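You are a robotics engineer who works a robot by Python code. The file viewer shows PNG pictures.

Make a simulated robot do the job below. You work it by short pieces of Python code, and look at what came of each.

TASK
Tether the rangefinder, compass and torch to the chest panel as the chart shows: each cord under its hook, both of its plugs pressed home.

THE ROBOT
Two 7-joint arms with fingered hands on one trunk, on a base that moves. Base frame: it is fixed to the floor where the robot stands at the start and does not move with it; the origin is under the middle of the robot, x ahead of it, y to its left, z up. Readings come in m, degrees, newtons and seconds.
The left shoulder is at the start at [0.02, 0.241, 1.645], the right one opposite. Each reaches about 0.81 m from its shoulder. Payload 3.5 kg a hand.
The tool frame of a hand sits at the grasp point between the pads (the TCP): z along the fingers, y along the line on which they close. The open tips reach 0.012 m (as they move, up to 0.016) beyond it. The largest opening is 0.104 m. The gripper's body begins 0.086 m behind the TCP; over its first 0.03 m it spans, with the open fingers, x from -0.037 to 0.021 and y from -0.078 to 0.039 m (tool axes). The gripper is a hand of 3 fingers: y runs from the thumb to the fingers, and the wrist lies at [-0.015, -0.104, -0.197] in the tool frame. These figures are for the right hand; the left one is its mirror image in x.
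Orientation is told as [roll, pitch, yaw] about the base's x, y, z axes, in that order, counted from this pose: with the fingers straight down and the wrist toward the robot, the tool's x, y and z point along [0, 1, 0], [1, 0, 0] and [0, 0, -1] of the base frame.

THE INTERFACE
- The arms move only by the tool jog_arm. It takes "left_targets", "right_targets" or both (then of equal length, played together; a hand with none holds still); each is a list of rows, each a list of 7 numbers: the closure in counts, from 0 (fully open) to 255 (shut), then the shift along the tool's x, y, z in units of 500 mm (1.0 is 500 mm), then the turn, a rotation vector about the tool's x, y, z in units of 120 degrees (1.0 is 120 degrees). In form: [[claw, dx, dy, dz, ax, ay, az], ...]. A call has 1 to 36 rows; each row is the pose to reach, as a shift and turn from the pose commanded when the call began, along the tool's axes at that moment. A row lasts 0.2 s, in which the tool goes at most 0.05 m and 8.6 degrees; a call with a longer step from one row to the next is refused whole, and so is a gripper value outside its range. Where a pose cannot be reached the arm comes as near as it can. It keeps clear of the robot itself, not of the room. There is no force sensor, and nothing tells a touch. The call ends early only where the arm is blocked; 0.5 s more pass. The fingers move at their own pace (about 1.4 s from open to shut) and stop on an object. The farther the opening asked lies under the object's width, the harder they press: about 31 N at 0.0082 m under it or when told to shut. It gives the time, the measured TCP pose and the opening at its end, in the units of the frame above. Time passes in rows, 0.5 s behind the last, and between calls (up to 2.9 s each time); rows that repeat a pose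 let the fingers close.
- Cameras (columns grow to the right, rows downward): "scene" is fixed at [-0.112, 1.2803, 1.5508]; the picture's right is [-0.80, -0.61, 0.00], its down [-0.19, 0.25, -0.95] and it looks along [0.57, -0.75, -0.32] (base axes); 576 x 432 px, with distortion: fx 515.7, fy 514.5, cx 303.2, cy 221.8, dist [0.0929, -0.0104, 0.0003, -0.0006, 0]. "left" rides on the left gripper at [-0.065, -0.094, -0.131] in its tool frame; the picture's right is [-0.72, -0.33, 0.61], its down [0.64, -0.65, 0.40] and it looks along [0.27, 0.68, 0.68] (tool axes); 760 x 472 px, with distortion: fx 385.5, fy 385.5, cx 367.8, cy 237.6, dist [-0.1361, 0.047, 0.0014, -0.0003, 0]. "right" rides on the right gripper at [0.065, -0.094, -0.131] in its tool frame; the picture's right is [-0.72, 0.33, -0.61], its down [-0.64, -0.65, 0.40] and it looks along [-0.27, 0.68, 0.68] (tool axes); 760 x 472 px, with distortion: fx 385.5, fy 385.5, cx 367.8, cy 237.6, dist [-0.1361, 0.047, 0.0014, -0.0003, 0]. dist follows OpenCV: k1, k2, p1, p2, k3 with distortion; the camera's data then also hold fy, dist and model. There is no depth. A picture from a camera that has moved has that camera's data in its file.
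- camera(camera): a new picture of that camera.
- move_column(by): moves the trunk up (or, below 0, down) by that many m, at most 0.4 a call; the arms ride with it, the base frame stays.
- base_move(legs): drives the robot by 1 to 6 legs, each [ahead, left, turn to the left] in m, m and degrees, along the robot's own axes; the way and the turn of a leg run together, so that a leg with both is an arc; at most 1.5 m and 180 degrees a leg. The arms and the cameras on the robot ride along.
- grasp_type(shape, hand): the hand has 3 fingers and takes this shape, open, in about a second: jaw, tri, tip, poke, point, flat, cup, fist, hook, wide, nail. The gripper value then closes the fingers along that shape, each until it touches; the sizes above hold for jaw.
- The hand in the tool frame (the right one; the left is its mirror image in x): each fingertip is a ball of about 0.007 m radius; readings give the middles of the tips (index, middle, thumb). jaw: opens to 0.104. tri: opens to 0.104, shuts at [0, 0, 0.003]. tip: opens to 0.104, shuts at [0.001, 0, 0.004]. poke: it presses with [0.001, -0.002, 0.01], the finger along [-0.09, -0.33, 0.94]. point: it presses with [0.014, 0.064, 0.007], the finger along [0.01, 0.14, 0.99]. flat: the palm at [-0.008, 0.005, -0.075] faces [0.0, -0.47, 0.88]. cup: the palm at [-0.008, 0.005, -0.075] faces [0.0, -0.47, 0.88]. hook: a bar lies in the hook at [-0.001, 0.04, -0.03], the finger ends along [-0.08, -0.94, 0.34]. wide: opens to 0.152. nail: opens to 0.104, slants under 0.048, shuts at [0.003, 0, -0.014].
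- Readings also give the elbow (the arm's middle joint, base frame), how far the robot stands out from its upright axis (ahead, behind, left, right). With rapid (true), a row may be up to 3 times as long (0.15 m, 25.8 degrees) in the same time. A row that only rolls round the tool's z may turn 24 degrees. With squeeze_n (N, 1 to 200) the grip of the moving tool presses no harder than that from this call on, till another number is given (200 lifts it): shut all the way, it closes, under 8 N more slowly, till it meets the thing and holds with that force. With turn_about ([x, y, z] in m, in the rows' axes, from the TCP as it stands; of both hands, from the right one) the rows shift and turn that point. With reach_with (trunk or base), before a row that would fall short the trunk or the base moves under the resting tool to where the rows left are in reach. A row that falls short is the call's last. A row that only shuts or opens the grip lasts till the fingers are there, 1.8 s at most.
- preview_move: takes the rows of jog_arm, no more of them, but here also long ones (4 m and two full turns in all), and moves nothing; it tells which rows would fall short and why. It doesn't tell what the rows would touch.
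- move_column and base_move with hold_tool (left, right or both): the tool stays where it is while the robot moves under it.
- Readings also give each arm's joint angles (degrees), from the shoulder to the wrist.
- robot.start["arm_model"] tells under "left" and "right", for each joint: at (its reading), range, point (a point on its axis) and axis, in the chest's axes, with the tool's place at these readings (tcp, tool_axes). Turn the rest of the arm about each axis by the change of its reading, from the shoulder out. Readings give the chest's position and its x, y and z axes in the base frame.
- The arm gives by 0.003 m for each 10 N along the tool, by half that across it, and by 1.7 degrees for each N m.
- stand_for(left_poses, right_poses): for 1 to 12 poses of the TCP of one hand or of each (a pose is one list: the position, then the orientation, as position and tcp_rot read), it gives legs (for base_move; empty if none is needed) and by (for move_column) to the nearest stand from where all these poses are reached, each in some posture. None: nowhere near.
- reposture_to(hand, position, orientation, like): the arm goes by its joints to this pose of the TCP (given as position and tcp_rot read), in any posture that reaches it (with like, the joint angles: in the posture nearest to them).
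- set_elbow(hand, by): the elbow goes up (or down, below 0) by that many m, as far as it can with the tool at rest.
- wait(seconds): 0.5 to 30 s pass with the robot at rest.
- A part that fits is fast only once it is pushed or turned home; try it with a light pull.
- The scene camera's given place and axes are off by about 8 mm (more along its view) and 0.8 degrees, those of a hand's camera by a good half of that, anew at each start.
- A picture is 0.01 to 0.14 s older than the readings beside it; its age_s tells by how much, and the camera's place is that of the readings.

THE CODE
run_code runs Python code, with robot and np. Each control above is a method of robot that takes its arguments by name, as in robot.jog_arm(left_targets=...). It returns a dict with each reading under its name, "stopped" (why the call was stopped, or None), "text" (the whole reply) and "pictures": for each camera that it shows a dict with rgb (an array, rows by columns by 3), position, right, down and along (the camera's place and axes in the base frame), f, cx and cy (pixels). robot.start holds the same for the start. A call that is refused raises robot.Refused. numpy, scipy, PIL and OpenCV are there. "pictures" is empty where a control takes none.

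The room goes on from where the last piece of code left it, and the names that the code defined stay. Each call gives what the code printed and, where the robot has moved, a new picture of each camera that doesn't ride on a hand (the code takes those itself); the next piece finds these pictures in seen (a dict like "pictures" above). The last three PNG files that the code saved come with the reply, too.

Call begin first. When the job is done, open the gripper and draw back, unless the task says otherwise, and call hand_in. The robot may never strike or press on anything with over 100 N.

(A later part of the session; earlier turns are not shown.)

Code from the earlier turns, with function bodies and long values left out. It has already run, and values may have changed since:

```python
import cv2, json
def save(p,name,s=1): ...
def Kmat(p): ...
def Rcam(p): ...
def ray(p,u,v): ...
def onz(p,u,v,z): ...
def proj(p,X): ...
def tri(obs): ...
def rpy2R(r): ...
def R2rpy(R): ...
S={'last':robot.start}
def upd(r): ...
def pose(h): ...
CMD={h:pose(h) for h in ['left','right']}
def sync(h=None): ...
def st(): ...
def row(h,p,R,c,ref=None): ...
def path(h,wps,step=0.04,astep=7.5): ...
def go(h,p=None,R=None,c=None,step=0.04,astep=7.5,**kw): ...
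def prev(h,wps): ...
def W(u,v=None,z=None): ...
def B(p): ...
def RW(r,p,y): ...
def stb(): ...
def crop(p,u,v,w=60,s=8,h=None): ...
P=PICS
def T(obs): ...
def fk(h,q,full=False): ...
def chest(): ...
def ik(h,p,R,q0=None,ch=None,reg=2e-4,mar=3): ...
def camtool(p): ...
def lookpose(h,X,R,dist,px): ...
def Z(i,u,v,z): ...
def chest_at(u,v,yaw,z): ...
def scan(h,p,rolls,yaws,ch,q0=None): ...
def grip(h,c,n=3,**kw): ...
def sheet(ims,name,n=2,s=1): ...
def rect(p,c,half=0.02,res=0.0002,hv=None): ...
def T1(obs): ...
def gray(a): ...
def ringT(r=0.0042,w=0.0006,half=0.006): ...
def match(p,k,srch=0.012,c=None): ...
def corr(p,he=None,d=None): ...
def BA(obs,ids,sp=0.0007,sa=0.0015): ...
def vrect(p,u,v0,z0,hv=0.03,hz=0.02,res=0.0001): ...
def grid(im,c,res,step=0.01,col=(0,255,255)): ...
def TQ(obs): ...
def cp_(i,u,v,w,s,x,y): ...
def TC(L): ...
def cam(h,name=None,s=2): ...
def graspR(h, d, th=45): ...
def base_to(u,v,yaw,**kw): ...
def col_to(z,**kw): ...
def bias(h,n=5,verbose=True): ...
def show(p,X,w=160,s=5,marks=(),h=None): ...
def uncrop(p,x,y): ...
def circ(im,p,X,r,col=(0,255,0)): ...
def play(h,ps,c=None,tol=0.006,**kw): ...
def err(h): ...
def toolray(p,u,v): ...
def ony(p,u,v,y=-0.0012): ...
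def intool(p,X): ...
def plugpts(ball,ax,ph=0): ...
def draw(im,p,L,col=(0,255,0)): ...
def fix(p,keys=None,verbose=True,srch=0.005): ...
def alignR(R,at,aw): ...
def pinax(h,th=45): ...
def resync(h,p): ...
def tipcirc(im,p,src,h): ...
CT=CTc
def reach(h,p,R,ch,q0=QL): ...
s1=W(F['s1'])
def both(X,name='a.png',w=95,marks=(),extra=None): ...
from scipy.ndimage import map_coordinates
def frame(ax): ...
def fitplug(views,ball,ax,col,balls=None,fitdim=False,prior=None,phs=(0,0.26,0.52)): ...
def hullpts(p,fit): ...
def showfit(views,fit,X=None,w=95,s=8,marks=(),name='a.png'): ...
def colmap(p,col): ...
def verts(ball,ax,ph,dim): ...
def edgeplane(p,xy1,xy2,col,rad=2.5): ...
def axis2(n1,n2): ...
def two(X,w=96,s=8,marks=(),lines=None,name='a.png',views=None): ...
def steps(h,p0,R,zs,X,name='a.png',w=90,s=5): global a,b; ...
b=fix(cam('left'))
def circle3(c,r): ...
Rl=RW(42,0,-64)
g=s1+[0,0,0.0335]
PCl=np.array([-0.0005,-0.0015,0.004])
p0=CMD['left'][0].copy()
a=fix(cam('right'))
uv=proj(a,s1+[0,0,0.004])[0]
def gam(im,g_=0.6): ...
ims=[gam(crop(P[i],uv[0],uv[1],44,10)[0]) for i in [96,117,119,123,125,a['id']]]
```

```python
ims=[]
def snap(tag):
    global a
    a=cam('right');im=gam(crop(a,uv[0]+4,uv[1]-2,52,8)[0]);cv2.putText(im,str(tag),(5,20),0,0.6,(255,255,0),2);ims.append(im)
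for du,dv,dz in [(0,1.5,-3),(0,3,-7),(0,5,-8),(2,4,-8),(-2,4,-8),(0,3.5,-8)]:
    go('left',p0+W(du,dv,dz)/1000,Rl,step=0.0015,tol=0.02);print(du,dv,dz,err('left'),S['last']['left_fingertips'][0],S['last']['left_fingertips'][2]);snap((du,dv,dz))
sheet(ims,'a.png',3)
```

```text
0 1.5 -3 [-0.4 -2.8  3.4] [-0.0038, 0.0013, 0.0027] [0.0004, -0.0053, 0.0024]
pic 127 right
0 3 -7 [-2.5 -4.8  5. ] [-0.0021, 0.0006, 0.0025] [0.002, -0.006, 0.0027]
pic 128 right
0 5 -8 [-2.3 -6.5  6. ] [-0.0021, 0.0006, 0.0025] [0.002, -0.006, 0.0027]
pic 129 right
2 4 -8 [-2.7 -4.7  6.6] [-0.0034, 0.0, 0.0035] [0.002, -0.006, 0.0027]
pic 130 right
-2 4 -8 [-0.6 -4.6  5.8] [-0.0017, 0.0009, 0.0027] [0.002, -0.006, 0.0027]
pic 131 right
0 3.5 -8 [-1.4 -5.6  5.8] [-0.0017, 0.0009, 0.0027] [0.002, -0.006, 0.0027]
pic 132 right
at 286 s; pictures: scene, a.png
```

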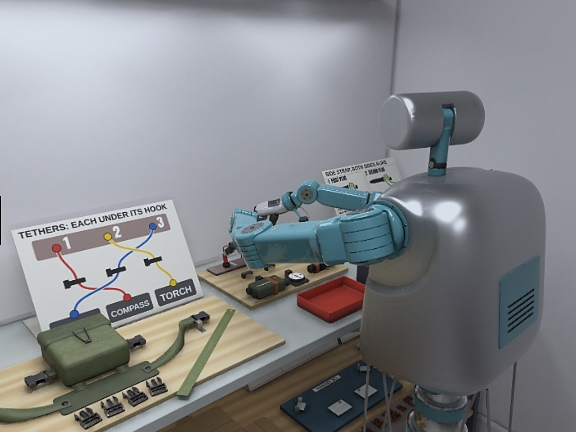

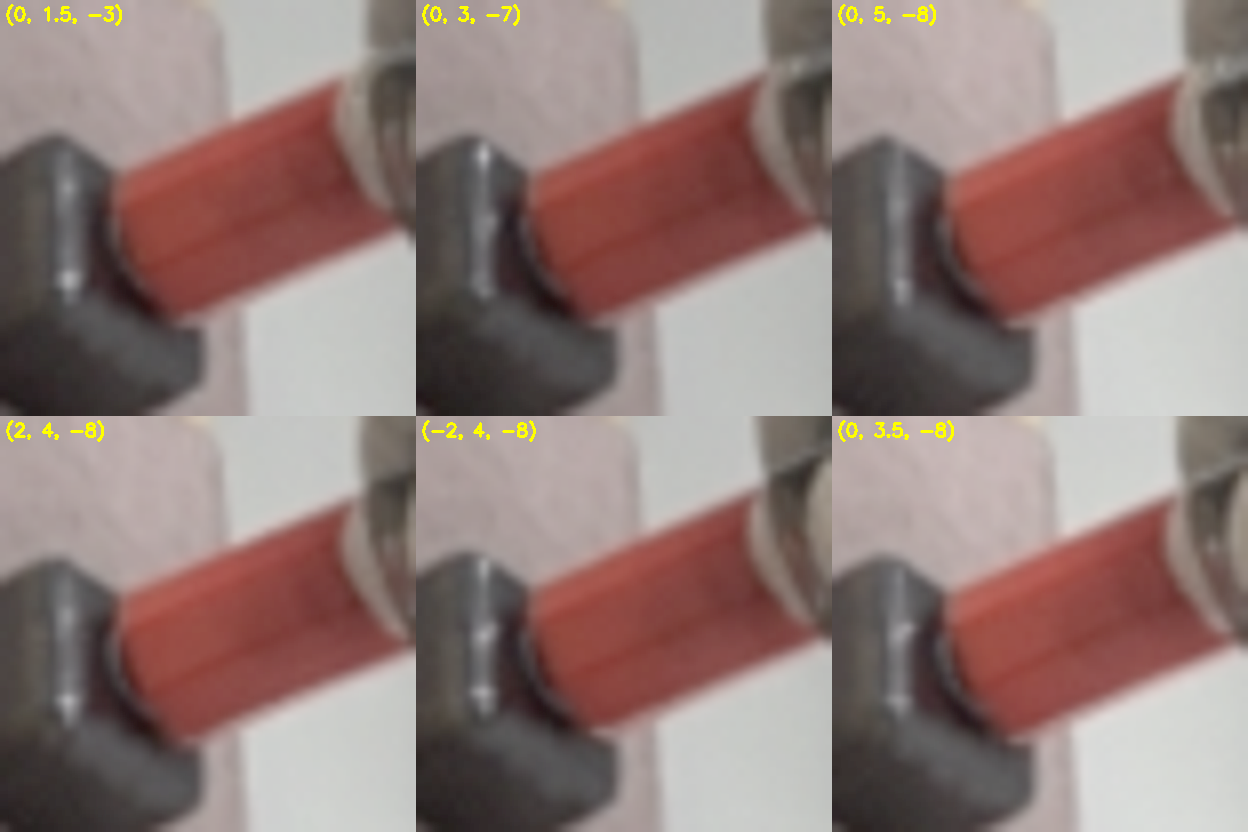

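```python
go('left',p0,Rl,step=0.004,tol=0.02)
grip('left',195,4)
go('left',p0+W(-0.04,0.012,0.005),Rl,step=0.008)
Rv=RW(58,0,-64);pv=lookpose('left',s1,Rv,0.15,(520,330));print(B(pv),B(pv+Rv@CT['left'][0]))
for rp,dd_,px in [((60,0,-64),0.15,(480,250)),((55,-10,-64),0.15,(470,380)),((60,-5,-64),0.17,(450,390)),((60,-5,-64),0.2,(440,390))]:
    Rv=RW(*rp);pv=lookpose('left',s1,Rv,dd_,px);print(B(pv),B(pv+Rv@CT['left'][0]))
b=fix(cam('left'));a=fix(cam('right'))
two(s1+[0,0,0.015],w=100,s=8,lines=[circle3(s1,0.0042),circle3(s1+[0,0,0.0035],0.0066),circle3(s1+[0,0,0.0275],0.0066)])
```

```text
left gap 0.0259 [[-0.0006, 0.0191, 0.0044], [0.0086, -0.0042, -0.047], [-0.0005, -0.0195, 0.0028]]
[0.9545 0.3695 0.9301] [0.7951 0.3842 0.9472]
[0.9548 0.4002 0.93  ] [0.7949 0.4147 0.9424]
[0.9473 0.3638 0.9136] [0.7875 0.3816 0.9231]
[0.9259 0.358  0.9055] [0.7657 0.3731 0.9106]
[0.8957 0.356  0.9048] [0.7354 0.3712 0.9099]
pic 133 left
nofix ['n1']
pic 134 right
fix ['s2', 'n1', 'n2'] [-0.1  0.4 -0.7] [ 0.01 -0.01  0.  ] res 0.225
at 291 s; pictures: scene, a.png
```

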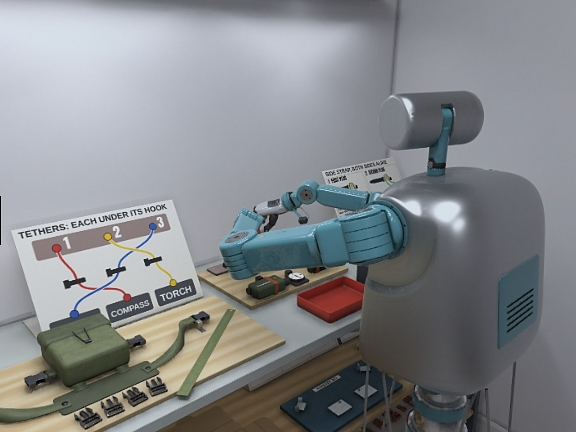

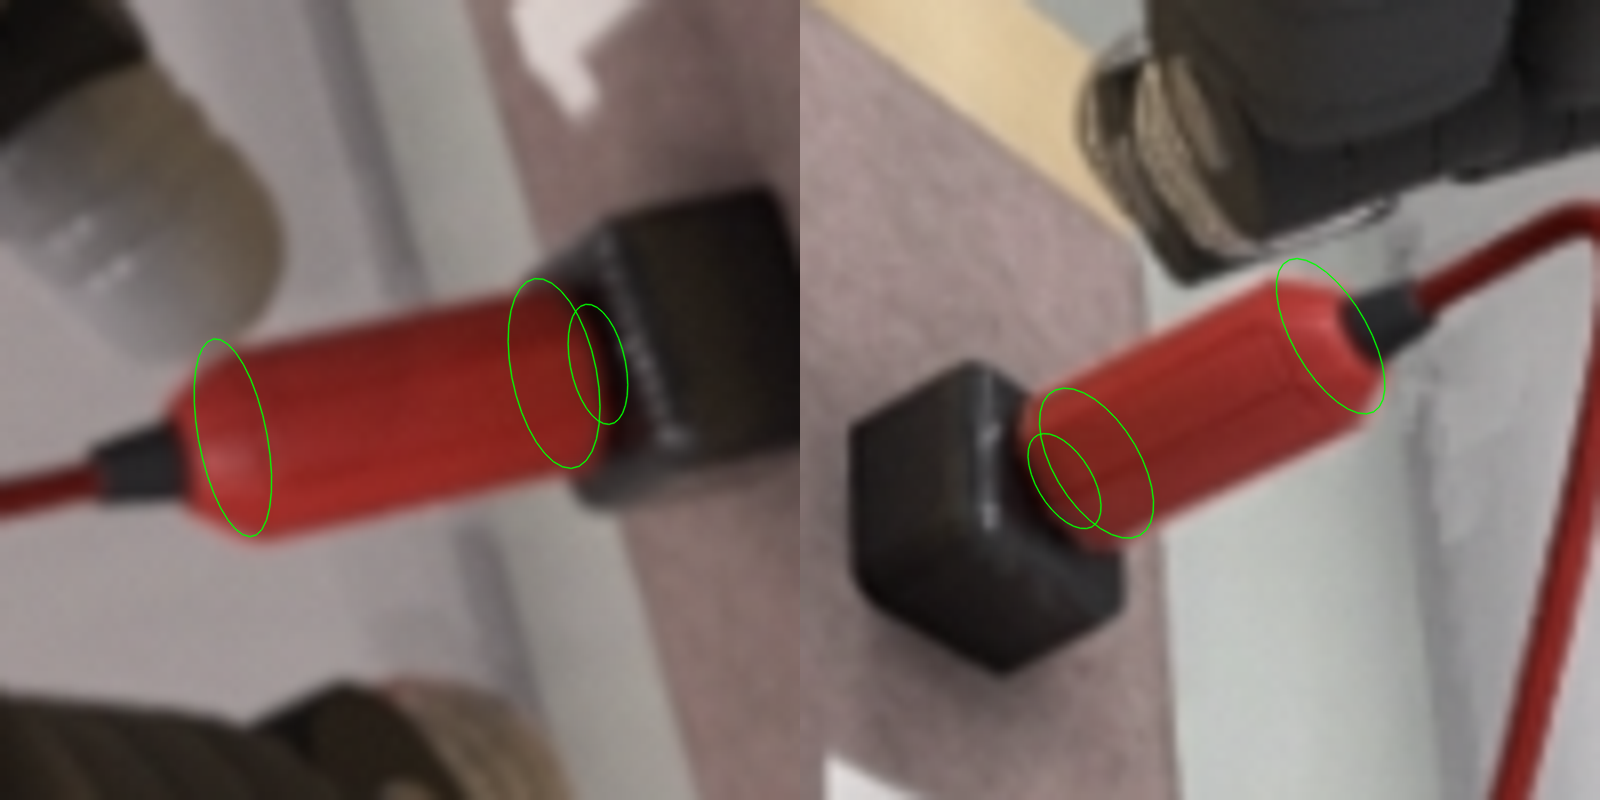

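```python
def plugz(p,sk,col,side=0):
    # profile along the plug axis: heights of the coloured body's lower and upper end above the socket top
    m=colmap(p,col);zz=np.arange(-0.012,0.045,0.0001);uv=proj(p,sk+np.outer(zz,[0,0,1]));pr_=map_coordinates(m,[uv[:,1],uv[:,0]],order=1)
    d_=p['position']-sk;te=d_[2]/np.linalg.norm(d_[:2])
    i0=np.searchsorted(zz,0.006);lo=np.percentile(pr_[:i0],10);hi=np.median(pr_[i0:i0+40]);k=i0
    while k>0 and pr_[k]>(lo+hi)/2:k-=1
    hi2=np.median(pr_[np.searchsorted(zz,0.018):np.searchsorted(zz,0.024)]);j=np.searchsorted(zz,0.02)
    while j<len(zz)-1 and pr_[j]>hi2/2:j+=1
    d2=p['position']-sk-[0,0,0.029];te2=d2[2]/np.linalg.norm(d2[:2])
    return round((zz[k]+0.0064*te)*1000,1),round((zz[j]+0.003*te2)*1000,1)
for i in [117,119,125,126,132,134]: print(i,plugz(fix(P[i],verbose=False),s1,'red'))
upd(robot.wait(seconds=4));a=fix(cam('right'));print(plugz(a,s1,'red'))
```

```text
117 (np.float64(3.8), np.float64(33.0))
119 (np.float64(3.0), np.float64(28.5))
125 (np.float64(2.9), np.float64(30.0))
126 (np.float64(2.9), np.float64(29.7))
132 (np.float64(2.9), np.float64(25.9))
134 (np.float64(1.7), np.float64(30.6))
pic 135 right
fix ['s2', 'n1', 'n2'] [-0.   0.3 -0.7] [-0.02 -0.    0.01] res 0.225
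(np.float64(1.6), np.float64(30.5))
at 295 s; pictures: scene
```

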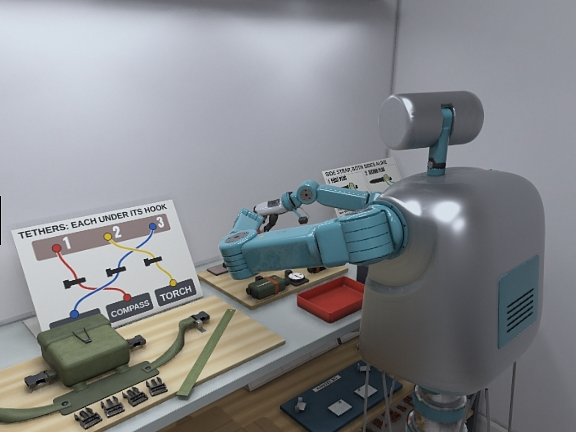

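```python
Rl=RW(42,0,-64);g=s1+[0,0,0.017]
PCl=np.array([0,-0.0028,0.003])
def fwd(R): v=R[:,2].copy();v[2]=0;return v/np.linalg.norm(v)
go('left',g-Rl@PCl-fwd(Rl)*0.025,Rl,step=0.008);go('left',g-Rl@PCl,Rl,step=0.006)
e0=err('left');grip('left',255,4,squeeze_n=10);print(e0,err('left'))
p0=CMD['left'][0].copy();ims=[]
for du,dv,dz in [(0,0,-3),(0,0,-5),(0,-1.5,-5),(1.5,0,-5),(-1.5,0,-5),(0,0,-1)]:
    go('left',p0+W(du,dv,dz)/1000,Rl,step=0.0015,tol=0.02);snap((du,dv,dz));print(du,dv,dz,err('left'),plugz(fix(a,verbose=False),s1,'red'))
grip('left',195,4);go('left',p0-fwd(Rl)*0.035+[0,0,0.01],Rl,step=0.008)
a=fix(cam('right'));print(plugz(a,s1,'red'));b=cam('left')
two(s1+[0,0,0.015],w=100,s=8,lines=[circle3(s1,0.0066)])
```

```text
left gap 0.0075 [[-0.0006, 0.0075, 0.0033], [0.0092, -0.003, -0.0549], [0.0, -0.0163, 0.0032]]
[-0.4 -1.2 -0.2] [-0.6 -1.1 -0.2]
pic 136 right
0 0 -3 [-0.5 -0.8  2.5] (np.float64(1.5), np.float64(26.6))
pic 137 right
0 0 -5 [-0.8 -0.9  4. ] (np.float64(1.2), np.float64(25.7))
pic 138 right
0 -1.5 -5 [-0.9 -0.9  3.5] (np.float64(0.9), np.float64(24.7))
pic 139 right
1.5 0 -5 [ 0.  -1.9  3.7] (np.float64(1.0), np.float64(24.9))
pic 140 right
-1.5 0 -5 [ 1.7 -1.5  4.1] (np.float64(0.5), np.float64(24.3))
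pic 141 right
0 0 -1 [-0.  -1.3  0.6] (np.float64(0.4), np.float64(25.3))
left gap 0.0247 [[-0.0002, 0.0189, 0.0036], [0.0078, -0.0025, -0.0467], [0.0004, -0.0204, 0.004]]
pic 142 right
fix ['s2', 'n1', 'n2'] [ 0.7  0.1 -0.2] [ 0.   -0.02 -0.01] res 0.15
(np.float64(-0.1), np.float64(30.5))
pic 143 left
at 306 s; pictures: scene, a.png
```

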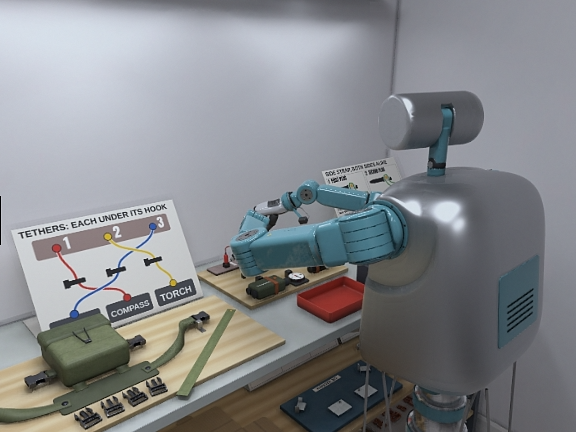

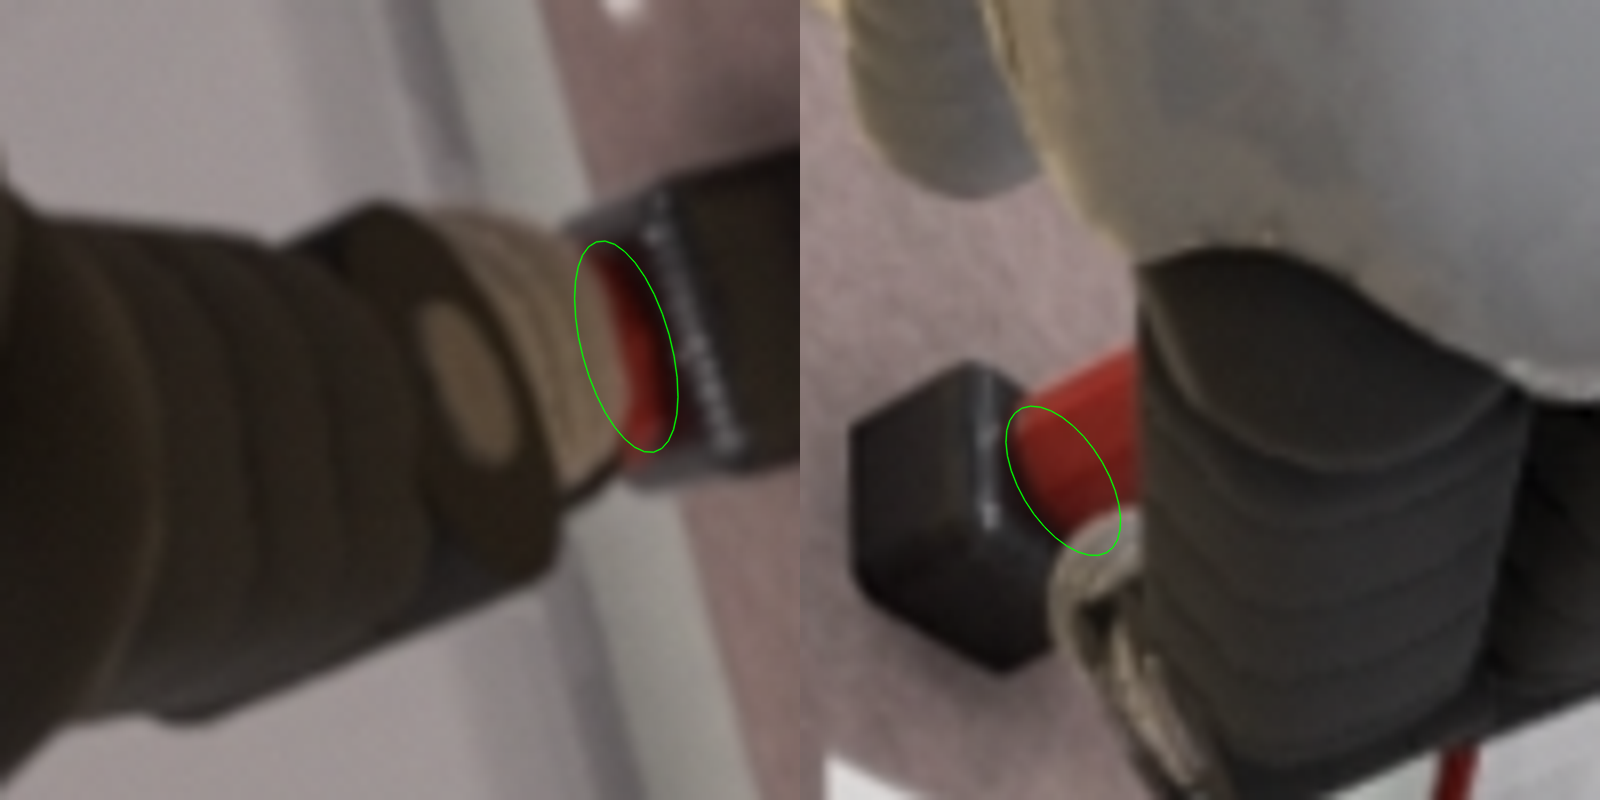

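```python
def wiggle(h,p0,R,dz,r=1.3,n=12):
    ps=[(p0+W(r*np.cos(k*np.pi/3),r*np.sin(k*np.pi/3),dz)/1000,R) for k in range(n)]+[(p0+W(0,0,dz)/1000,R)]
    return play(h,path(h,[(p0+W(0,0,dz)/1000,R)],0.002)+ps,tol=0.02)
p0=p0+W(0,-0.0012,0)
go('left',p0+[0,0,0.002],Rl,step=0.008);grip('left',255,4,squeeze_n=10);p0=CMD['left'][0].copy()
for k in range(2):
    wiggle('left',p0,Rl,-5.5);a=fix(cam('right'),verbose=False);print(err('left'),plugz(a,s1,'red'))
go('left',p0+[0,0,-0.001],Rl,step=0.002,tol=0.02)
grip('left',195,4);go('left',p0-fwd(Rl)*0.02+[0,0,0.003],Rl,step=0.008);go('left',p0+W(-0.045,0.012,0.012),Rl,step=0.008)
a=fix(cam('right'));print(plugz(a,s1,'red'));b=fix(cam('left'))
two(s1+[0,0,0.015],w=100,s=8,lines=[circle3(s1,0.0066)])
```

```text
left gap 0.0027 [[-0.0015, 0.0059, 0.0051], [0.0079, -0.0024, -0.0588], [-0.0007, -0.0153, 0.0034]]
pic 144 right
[ 1.1 -1.8  3.6] (np.float64(-0.2), np.float64(26.8))
pic 145 right
[ 1.1 -1.8  3.5] (np.float64(-0.1), np.float64(26.8))
left gap 0.0255 [[-0.0003, 0.02, 0.0037], [0.009, -0.0037, -0.0463], [0.0008, -0.0213, 0.0026]]
pic 146 right
fix ['s2', 'n1', 'n2'] [0.4 0.  0.1] [-0.02 -0.01  0.01] res 0.15
(np.float64(0.4), np.float64(29.2))
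pic 147 left
nofix ['n1']
at 322 s; pictures: scene, a.png
```

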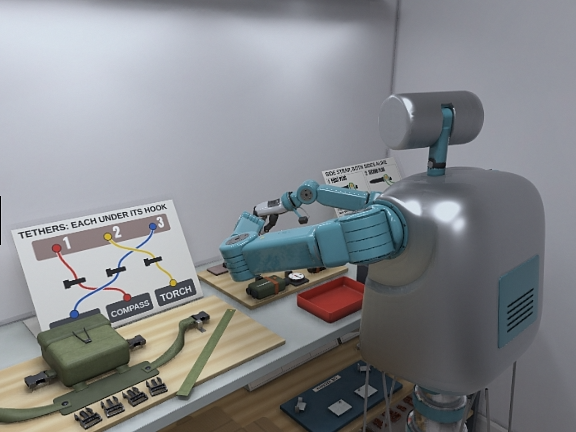

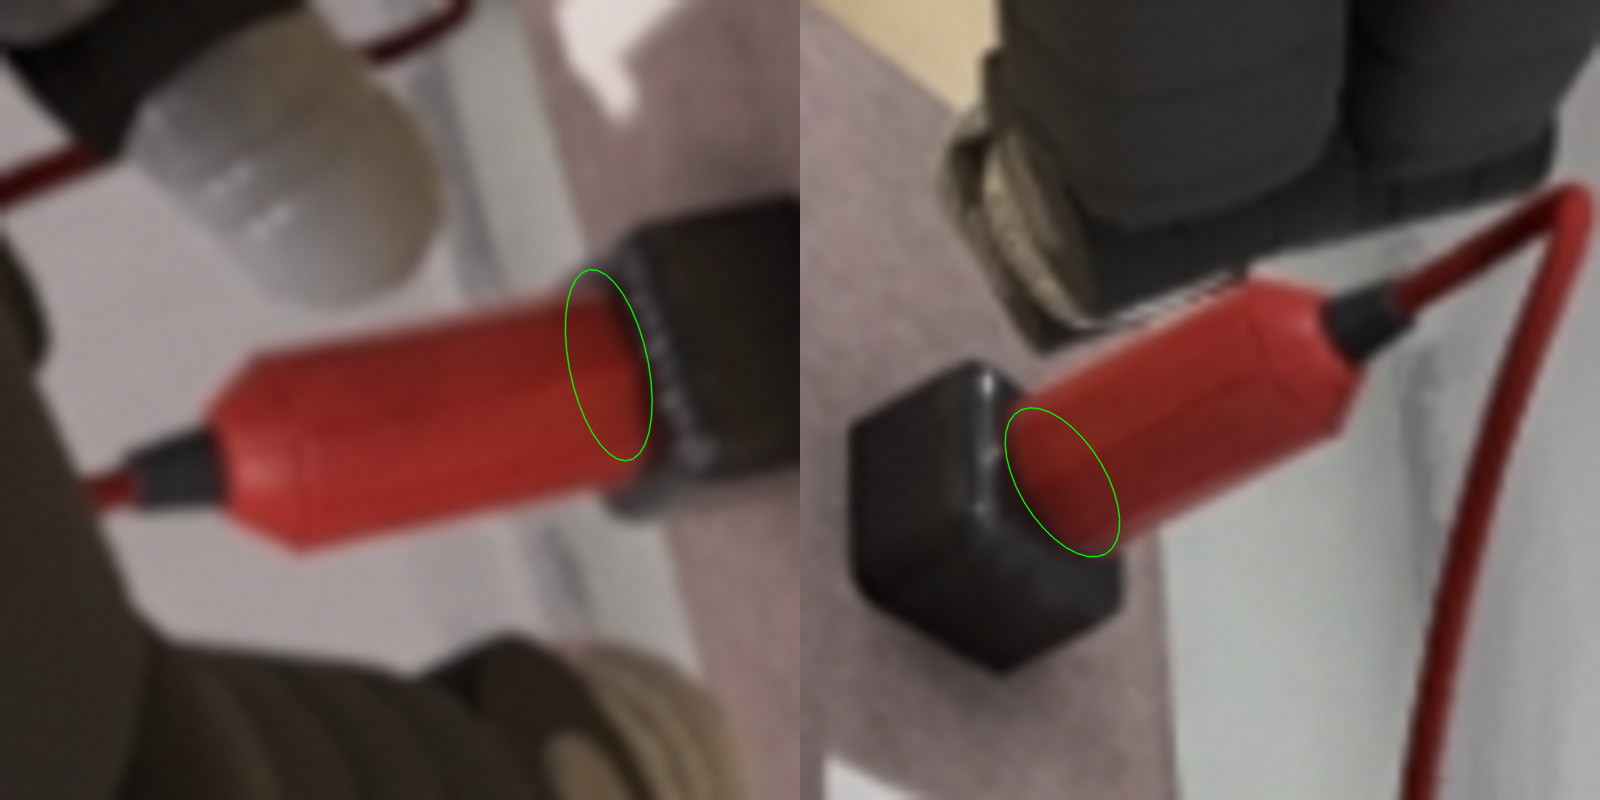

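```python
HK={1:W(0.8453,0.3730,0.8803),2:W(0.8462,0.2845,0.8803),3:W(0.8471,0.1960,0.8803)}
go('left',W(0.86,0.42,0.98),RW(40,0,-64),step=0.015)
Rv=RW(25,-10,-78);pv=lookpose('left',HK[2],Rv,0.27,(520,200));print(B(pv),B(pv+Rv@CT['left'][0]),ik('left',pv,Rv)[:3])
go('left',pv,Rv,step=0.02)
Rr=RW(-10,0,0);pr=HK[2]+W(0,-0.003,0.045);print(ik('right',pr,Rr)[:3])
go('right',W(0.86,0.24,0.97),RW(-15,-8,25),step=0.015,astep=5)
go('right',pr,Rr,step=0.015,astep=5);stb()
b=fix(cam('left'));a=fix(cam('right'));both(a['tcp'][0]+[0,0,-0.005])
```

```text
[0.8568 0.3797 0.9855] [0.7335 0.453  1.0586] (array([ 75.066 ,  22.1111, -59.4959,  66.0592,  82.2137, -51.1359, -56.7451]), np.float64(1.0327007857257122e-05), np.float64(0.005389646075967394))
(array([ 73.6209,  -3.6844, -60.8074,  52.9145,  18.6396, -80.3683,  47.6847]), np.float64(7.867734531842849e-06), np.float64(0.0041648798350894505))
left B [0.8561 0.3804 0.9851] [ 25.1  -9.8 -77.9] gap 0.0255 tip q [79.5, 24.0, -68.7, 65.8, 88.8, -46.2, -56.3] elb [0.519 0.635 1.13 ]
right B [0.8472 0.2812 0.924 ] [-10.4  -0.1   0.3] gap 0.006 tip q [74.0, -3.8, -61.6, 52.0, 19.2, -79.6, 47.5] elb [0.545 0.106 1.103]
t 328.9 base [0.1947 0.2777] 2.8 chest [0.2376 0.282  1.2112] [0.9819, -0.1435, -0.1234] [-0.305, 0.449] [0.697, 0.24, 0.414, 0.3]
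pic 148 left
fix ['s2', 'co', 'n1', 'n2'] [ 0.1 -0.   0.5] [-0.    0.    0.03] res 0.25
pic 149 right
fix ['s2', 'n1'] [0.1 0.4 0.6] [ 0.02 -0.02 -0.01] res 0.125
at 329 s; pictures: scene, a.png
```

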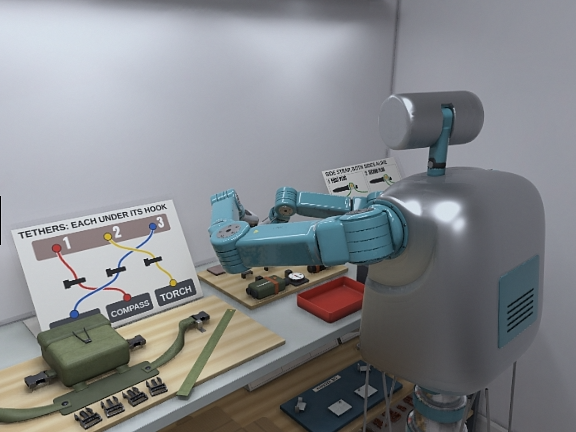

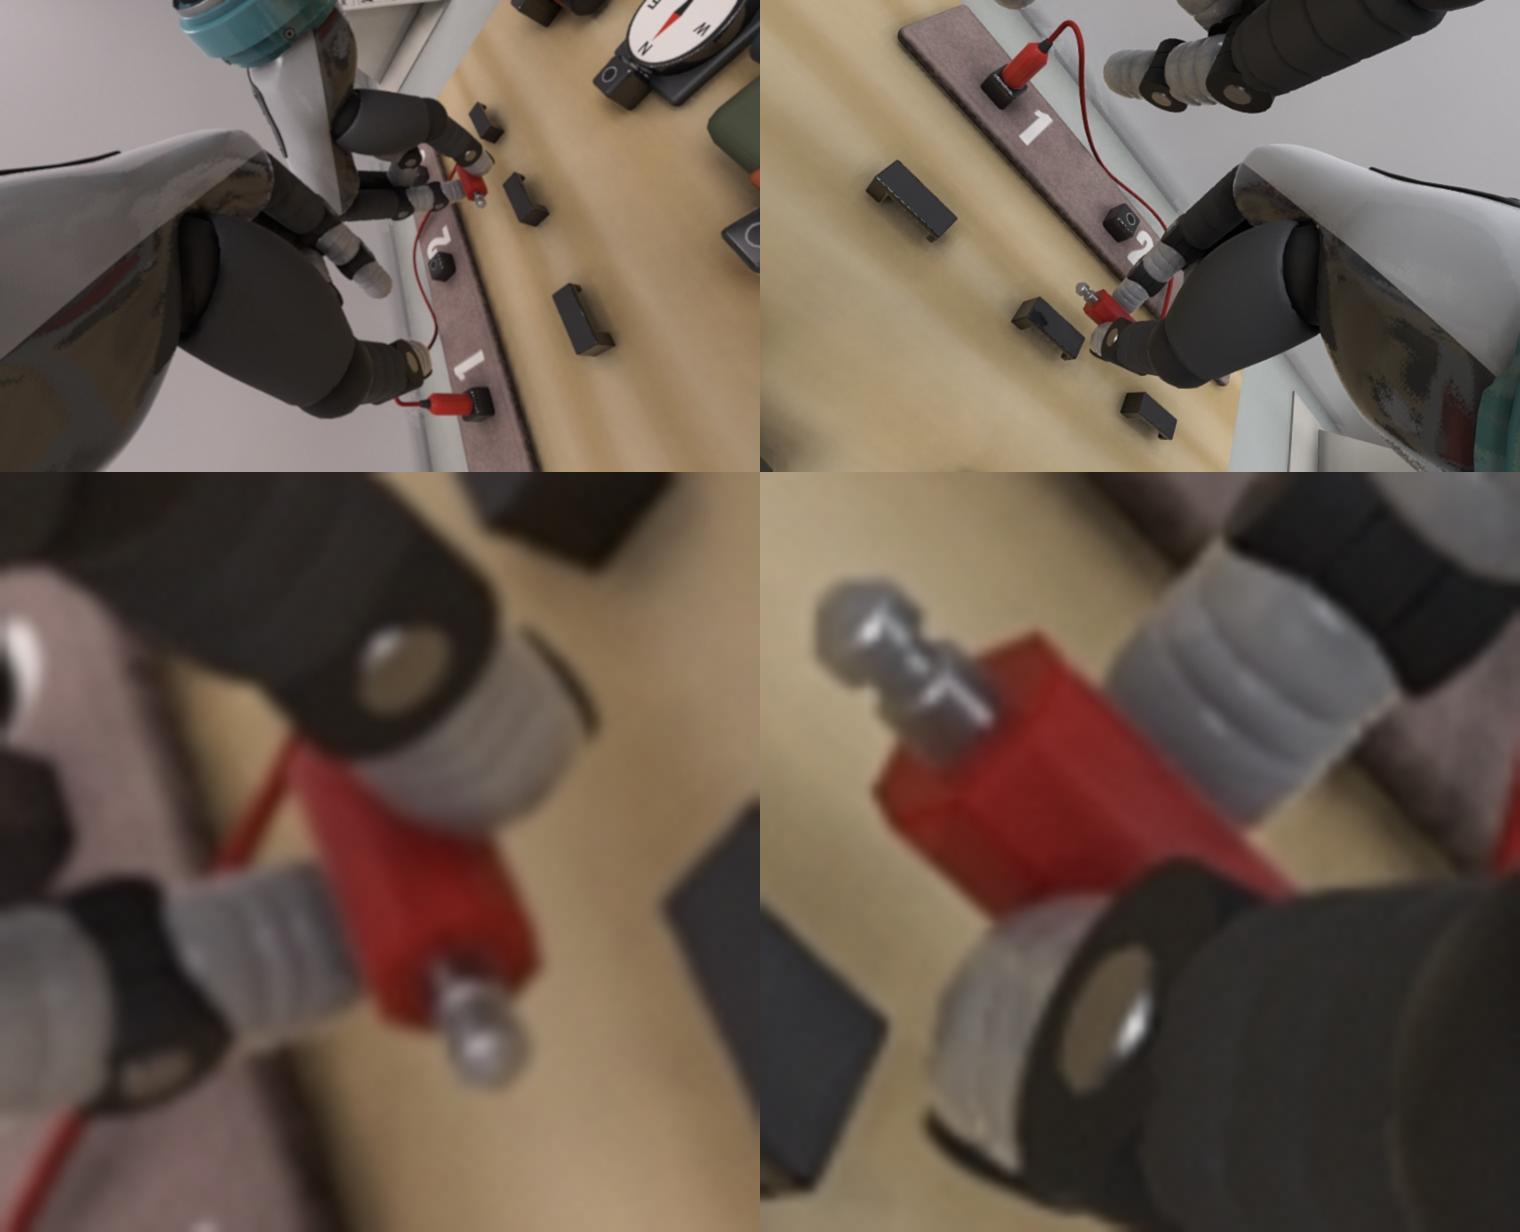

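```python
Xb,e=tri([uncrop(b,487,1047-472),uncrop(a,868-760,632-472)]);print(B(Xb),e,intool(a,Xb))
n1=edgeplane(b,(297,800-472),(378,1005-472),'red');n2=edgeplane(a,(1050-760,645-472),(1285-760,878-472),'red')
ax=np.cross(n1,n2);ax/=np.linalg.norm(ax);ax*=np.sign(ax@W(0,1,0));tp,tR=a['tcp'];print(B(ax),tR.T@ax,intool(a,Xb-ax*0.021))
NF=8;DIM=np.array([0.0068,0.0070,0.0310,0.0358,0.0036])
showfit([b,a],(Xb,ax,0.,DIM),w=100,s=7)
```

```text
[0.8463 0.3028 0.9175] [0.0001 0.0001] [ 0.0221 -0.001   0.0032]
[-0.307   0.8848  0.3505] [ 0.8086 -0.3018 -0.505 ] [0.0051 0.0053 0.0138]
at 329 s; pictures: a.png
```

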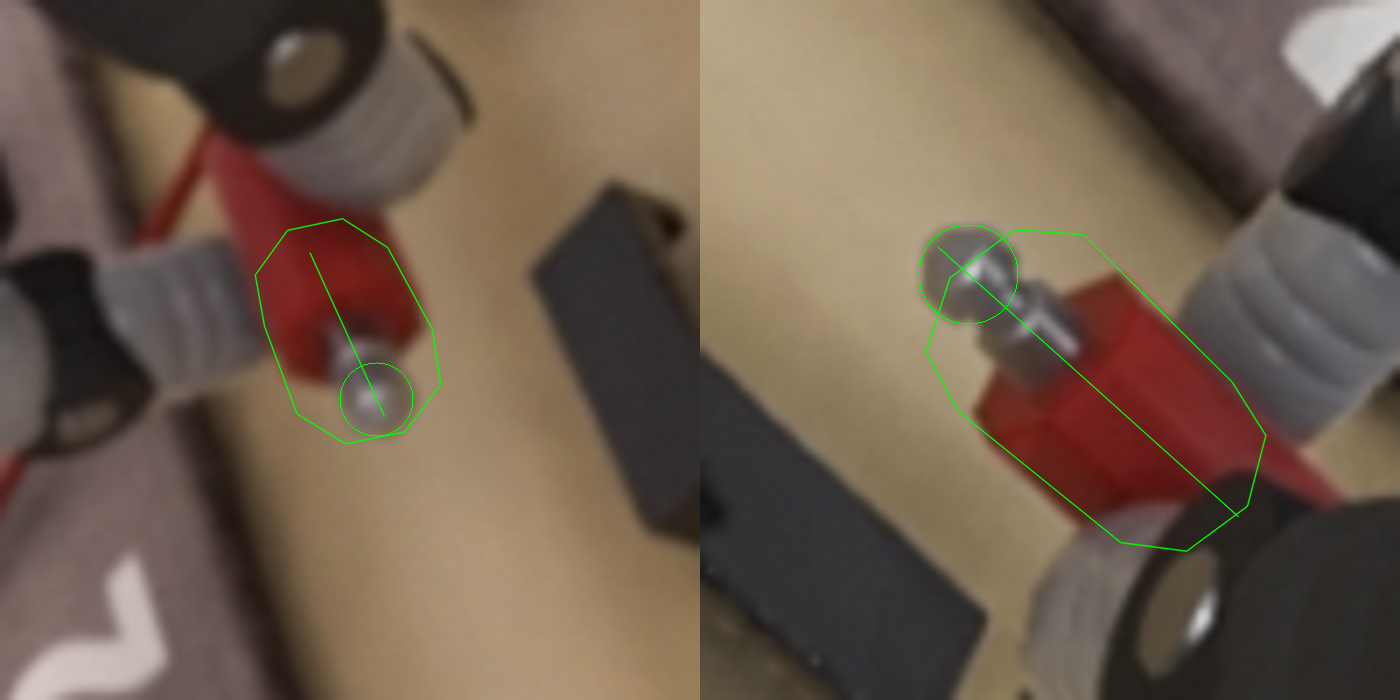

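```python
resync('right',a)
go('left',pv+W(-0.01,0.025,0.0),Rv)
PCr=np.array([0.0004,-0.002,0.004])
g=HK[2]+W(0,-0.001,0.0062)
go('right',g+[0,0,0.012]-Rr@PCr,Rr,step=0.008)
go('right',g+[0,0,0.002]-Rr@PCr,Rr,step=0.003);print(err('right'))
grip('right',255,3,squeeze_n=2)
go('right',g-Rr@PCr+[0,0,-0.0005],Rr,step=0.001);print(err('right'))
b=fix(cam('left'));a=fix(cam('right'));i1=[show(b,g,80,7),show(a,g,80,7)]
ps=[(g-RW(ro,0,0)@PCr+[0,0,-0.0005],RW(ro,0,0)) for ro in np.linspace(-10,45,15)[1:]]
play('right',ps);print(err('right'),S['last']['right_finger_gap'],S['last']['right_fingertips'])
b=fix(cam('left'));a=fix(cam('right'));i2=[show(b,g,80,7),show(a,g,80,7)]
sheet(i1+i2,'a.png')
```

```text
[-0.3  0.3  1.1]
right gap 0.0059 [[0.0012, 0.0101, 0.0047], [-0.0095, -0.0033, -0.0529], [-0.0005, -0.0144, 0.0042]]
[-0.8  0.9  1.6]
pic 150 left
fix ['co', 'n1'] [-0.7 -0.1  0.7] [-0.01  0.01 -0.01] res 0.05
pic 151 right
fix ['s2', 'n1'] [ 0.   0.  -0.4] [ 0.03 -0.   -0.02] res 0.125
[-1.2  0.2  0.3] 0.0061 [[0.0016, 0.0077, 0.0045], [-0.0094, -0.003, -0.0512], [0.0012, -0.0111, 0.0033]]
pic 152 left
fix ['s2', 'co', 'n1'] [-0.7 -0.1  0.6] [-0.03 -0.   -0.02] res 0.2
pic 153 right
fix ['s2', 'n1'] [ 0.2 -0.5  0.1] [ 0.03 -0.01 -0.03] res 0.175
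at 338 s; pictures: scene, a.png
```

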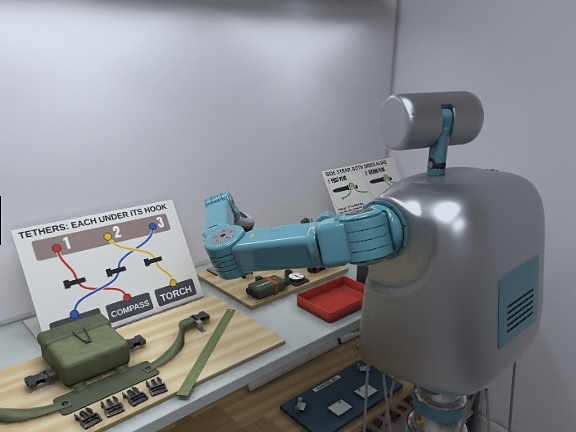

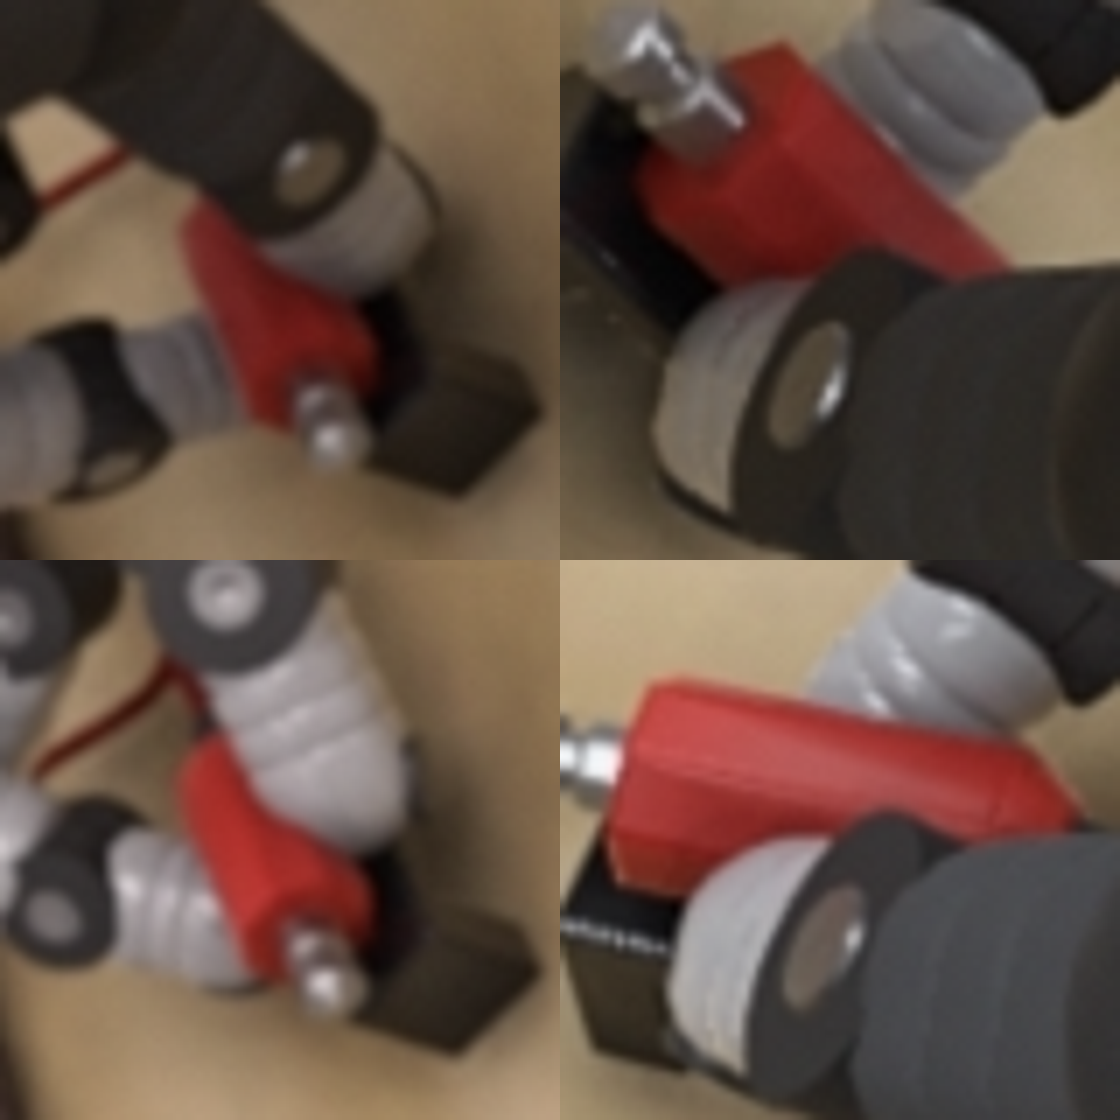

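```python
Rr=RW(45,0,0)
grip('right',255,4,squeeze_n=10)
go('right',g-Rr@PCr+[0,0,0.02],Rr,step=0.004);print(S['last']['right_finger_gap'],S['last']['right_fingertips'])
b=fix(cam('left'));a=fix(cam('right'));both(g+[0,0,0.02]+W(0,0.005,0))
```

```text
right gap 0.0055 [[0.0009, 0.0073, 0.004], [-0.0088, -0.0031, -0.0553], [0.0009, -0.0101, 0.0024]]
0.0042 [[0.0009, 0.0073, 0.004], [-0.0073, -0.0017, -0.0579], [0.0009, -0.0101, 0.0024]]
pic 154 left
fix ['s2', 'co', 'n1'] [-0.7 -0.1  0.7] [-0.03 -0.03 -0.04] res 0.175
pic 155 right
fix ['rf', 'n1'] [ 1.  -0.4 -0.3] [-0.01 -0.02 -0.  ] res 0.025
at 340 s; pictures: scene, a.png
```

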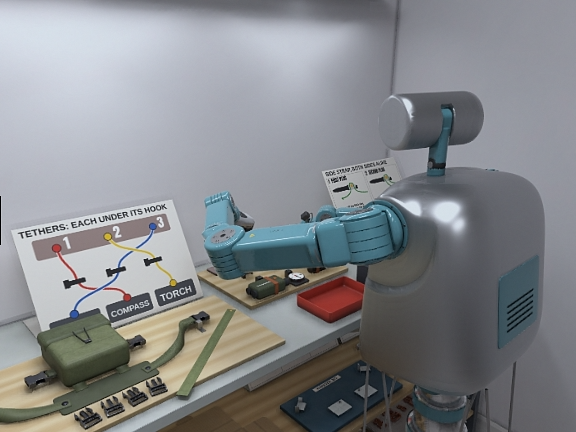

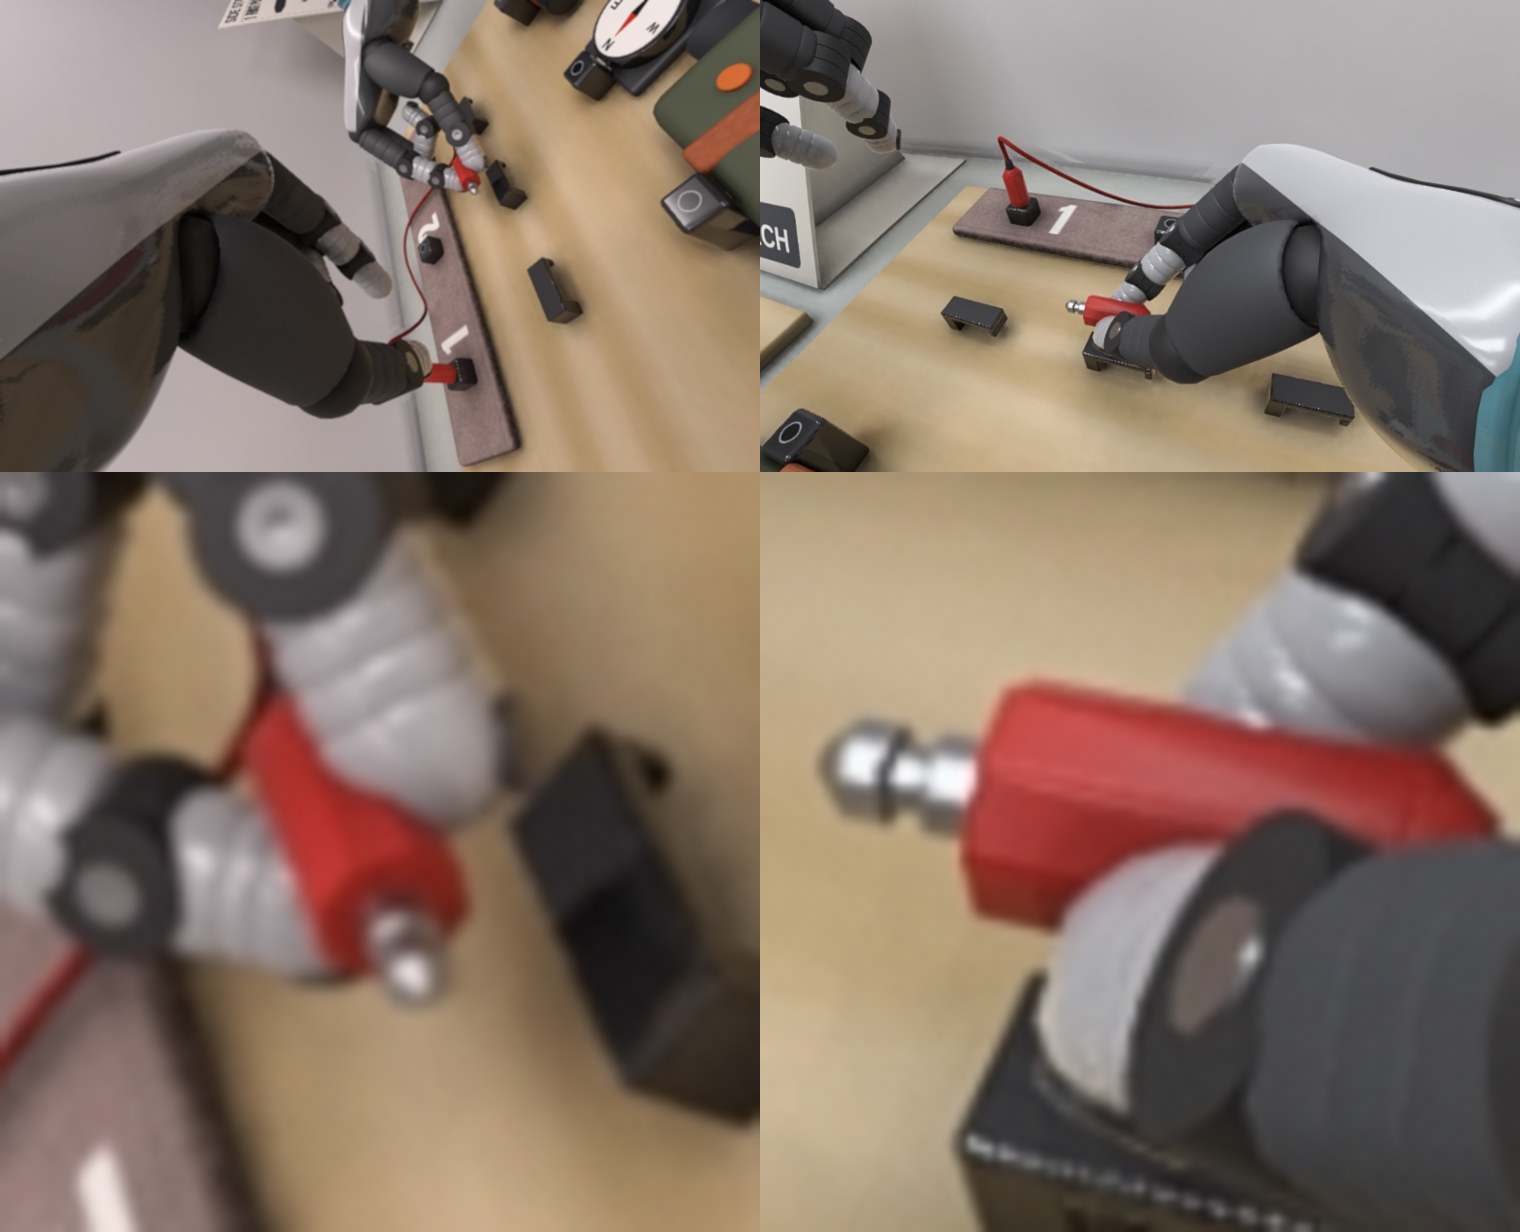

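```python
Xb,e=tri([uncrop(b,412,972-472),uncrop(a,868-760,770-472)]);print(B(Xb),e,intool(a,Xb))
Xe,e=tri([uncrop(b,275,715-472),uncrop(a,1495-760,845-472)]);print(B(Xe),e,intool(a,Xe),np.linalg.norm(Xe-Xb))
ax=(Xb-Xe)/np.linalg.norm(Xe-Xb);tp,tR=a['tcp'];print(B(ax),tR.T@ax,intool(a,Xb-ax*0.022))
ims=[]
for p in (b,a):
    im=show(p,Xb-ax*0.02,90,8);draw(im,p,[hullpts(p,(Xb,ax,0.,DIM))]);tipcirc(im,p,a,'right');ims.append(im)
save(np.hstack(ims),'a.png')
```

```text
[0.8451 0.3047 0.9099] [0.0001 0.0001] [ 0.0186 -0.0032  0.0168]
[0.8487 0.2687 0.911 ] [0.0002 0.0002] [-0.0061  0.0003 -0.0094] 0.03620437317282164
[-0.0986  0.9947 -0.0298] [ 0.681  -0.0968  0.7258] [ 0.0036 -0.0011  0.0009]
at 340 s; pictures: a.png
```

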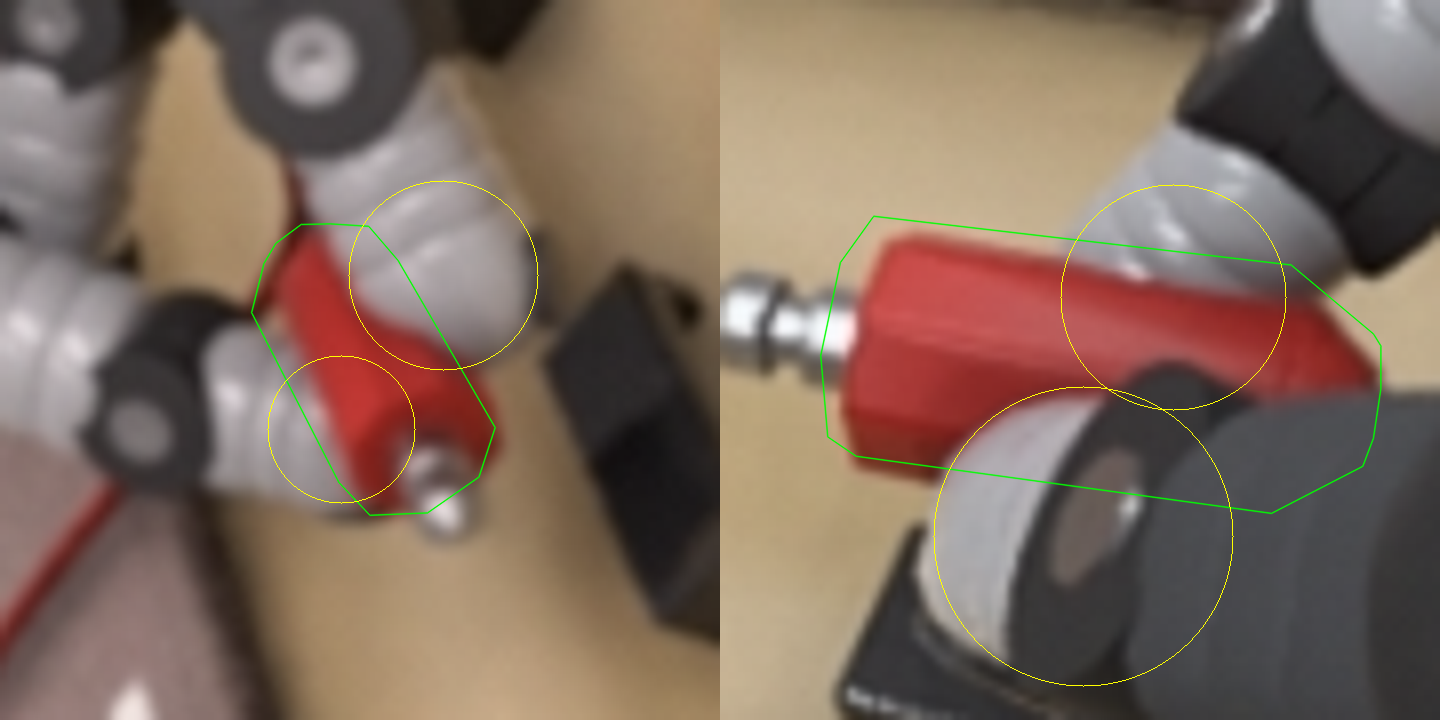

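```python
resync('right',a);tp,tR=a['tcp'];mid=intool(a,Xb-ax*0.022)
Rr=alignR(tR,tR.T@ax,W(0,1,0))
go('right',g+[0,0,0.004]-Rr@mid,Rr,step=0.004);go('right',g+[0,0,-0.0003]-Rr@mid,Rr,step=0.001);print(err('right'))
grip('right',212,4)
b=fix(cam('left'));a=fix(cam('right'));two(g,w=90,s=8,marks=[g])
```

```text
[-0.9  0.3  3.2]
right gap 0.0172 [[0.0005, 0.0162, 0.0039], [-0.0092, -0.0045, -0.0466], [0.0005, -0.0176, 0.0032]]
pic 156 left
fix ['s2', 'co', 'n1'] [-0.7 -0.   0.7] [-0.02 -0.01 -0.04] res 0.4
pic 157 right
fix ['s2', 'n1'] [ 0.2  0.4 -0.5] [ 0.03 -0.01 -0.03] res 0.225
at 345 s; pictures: scene, a.png
```

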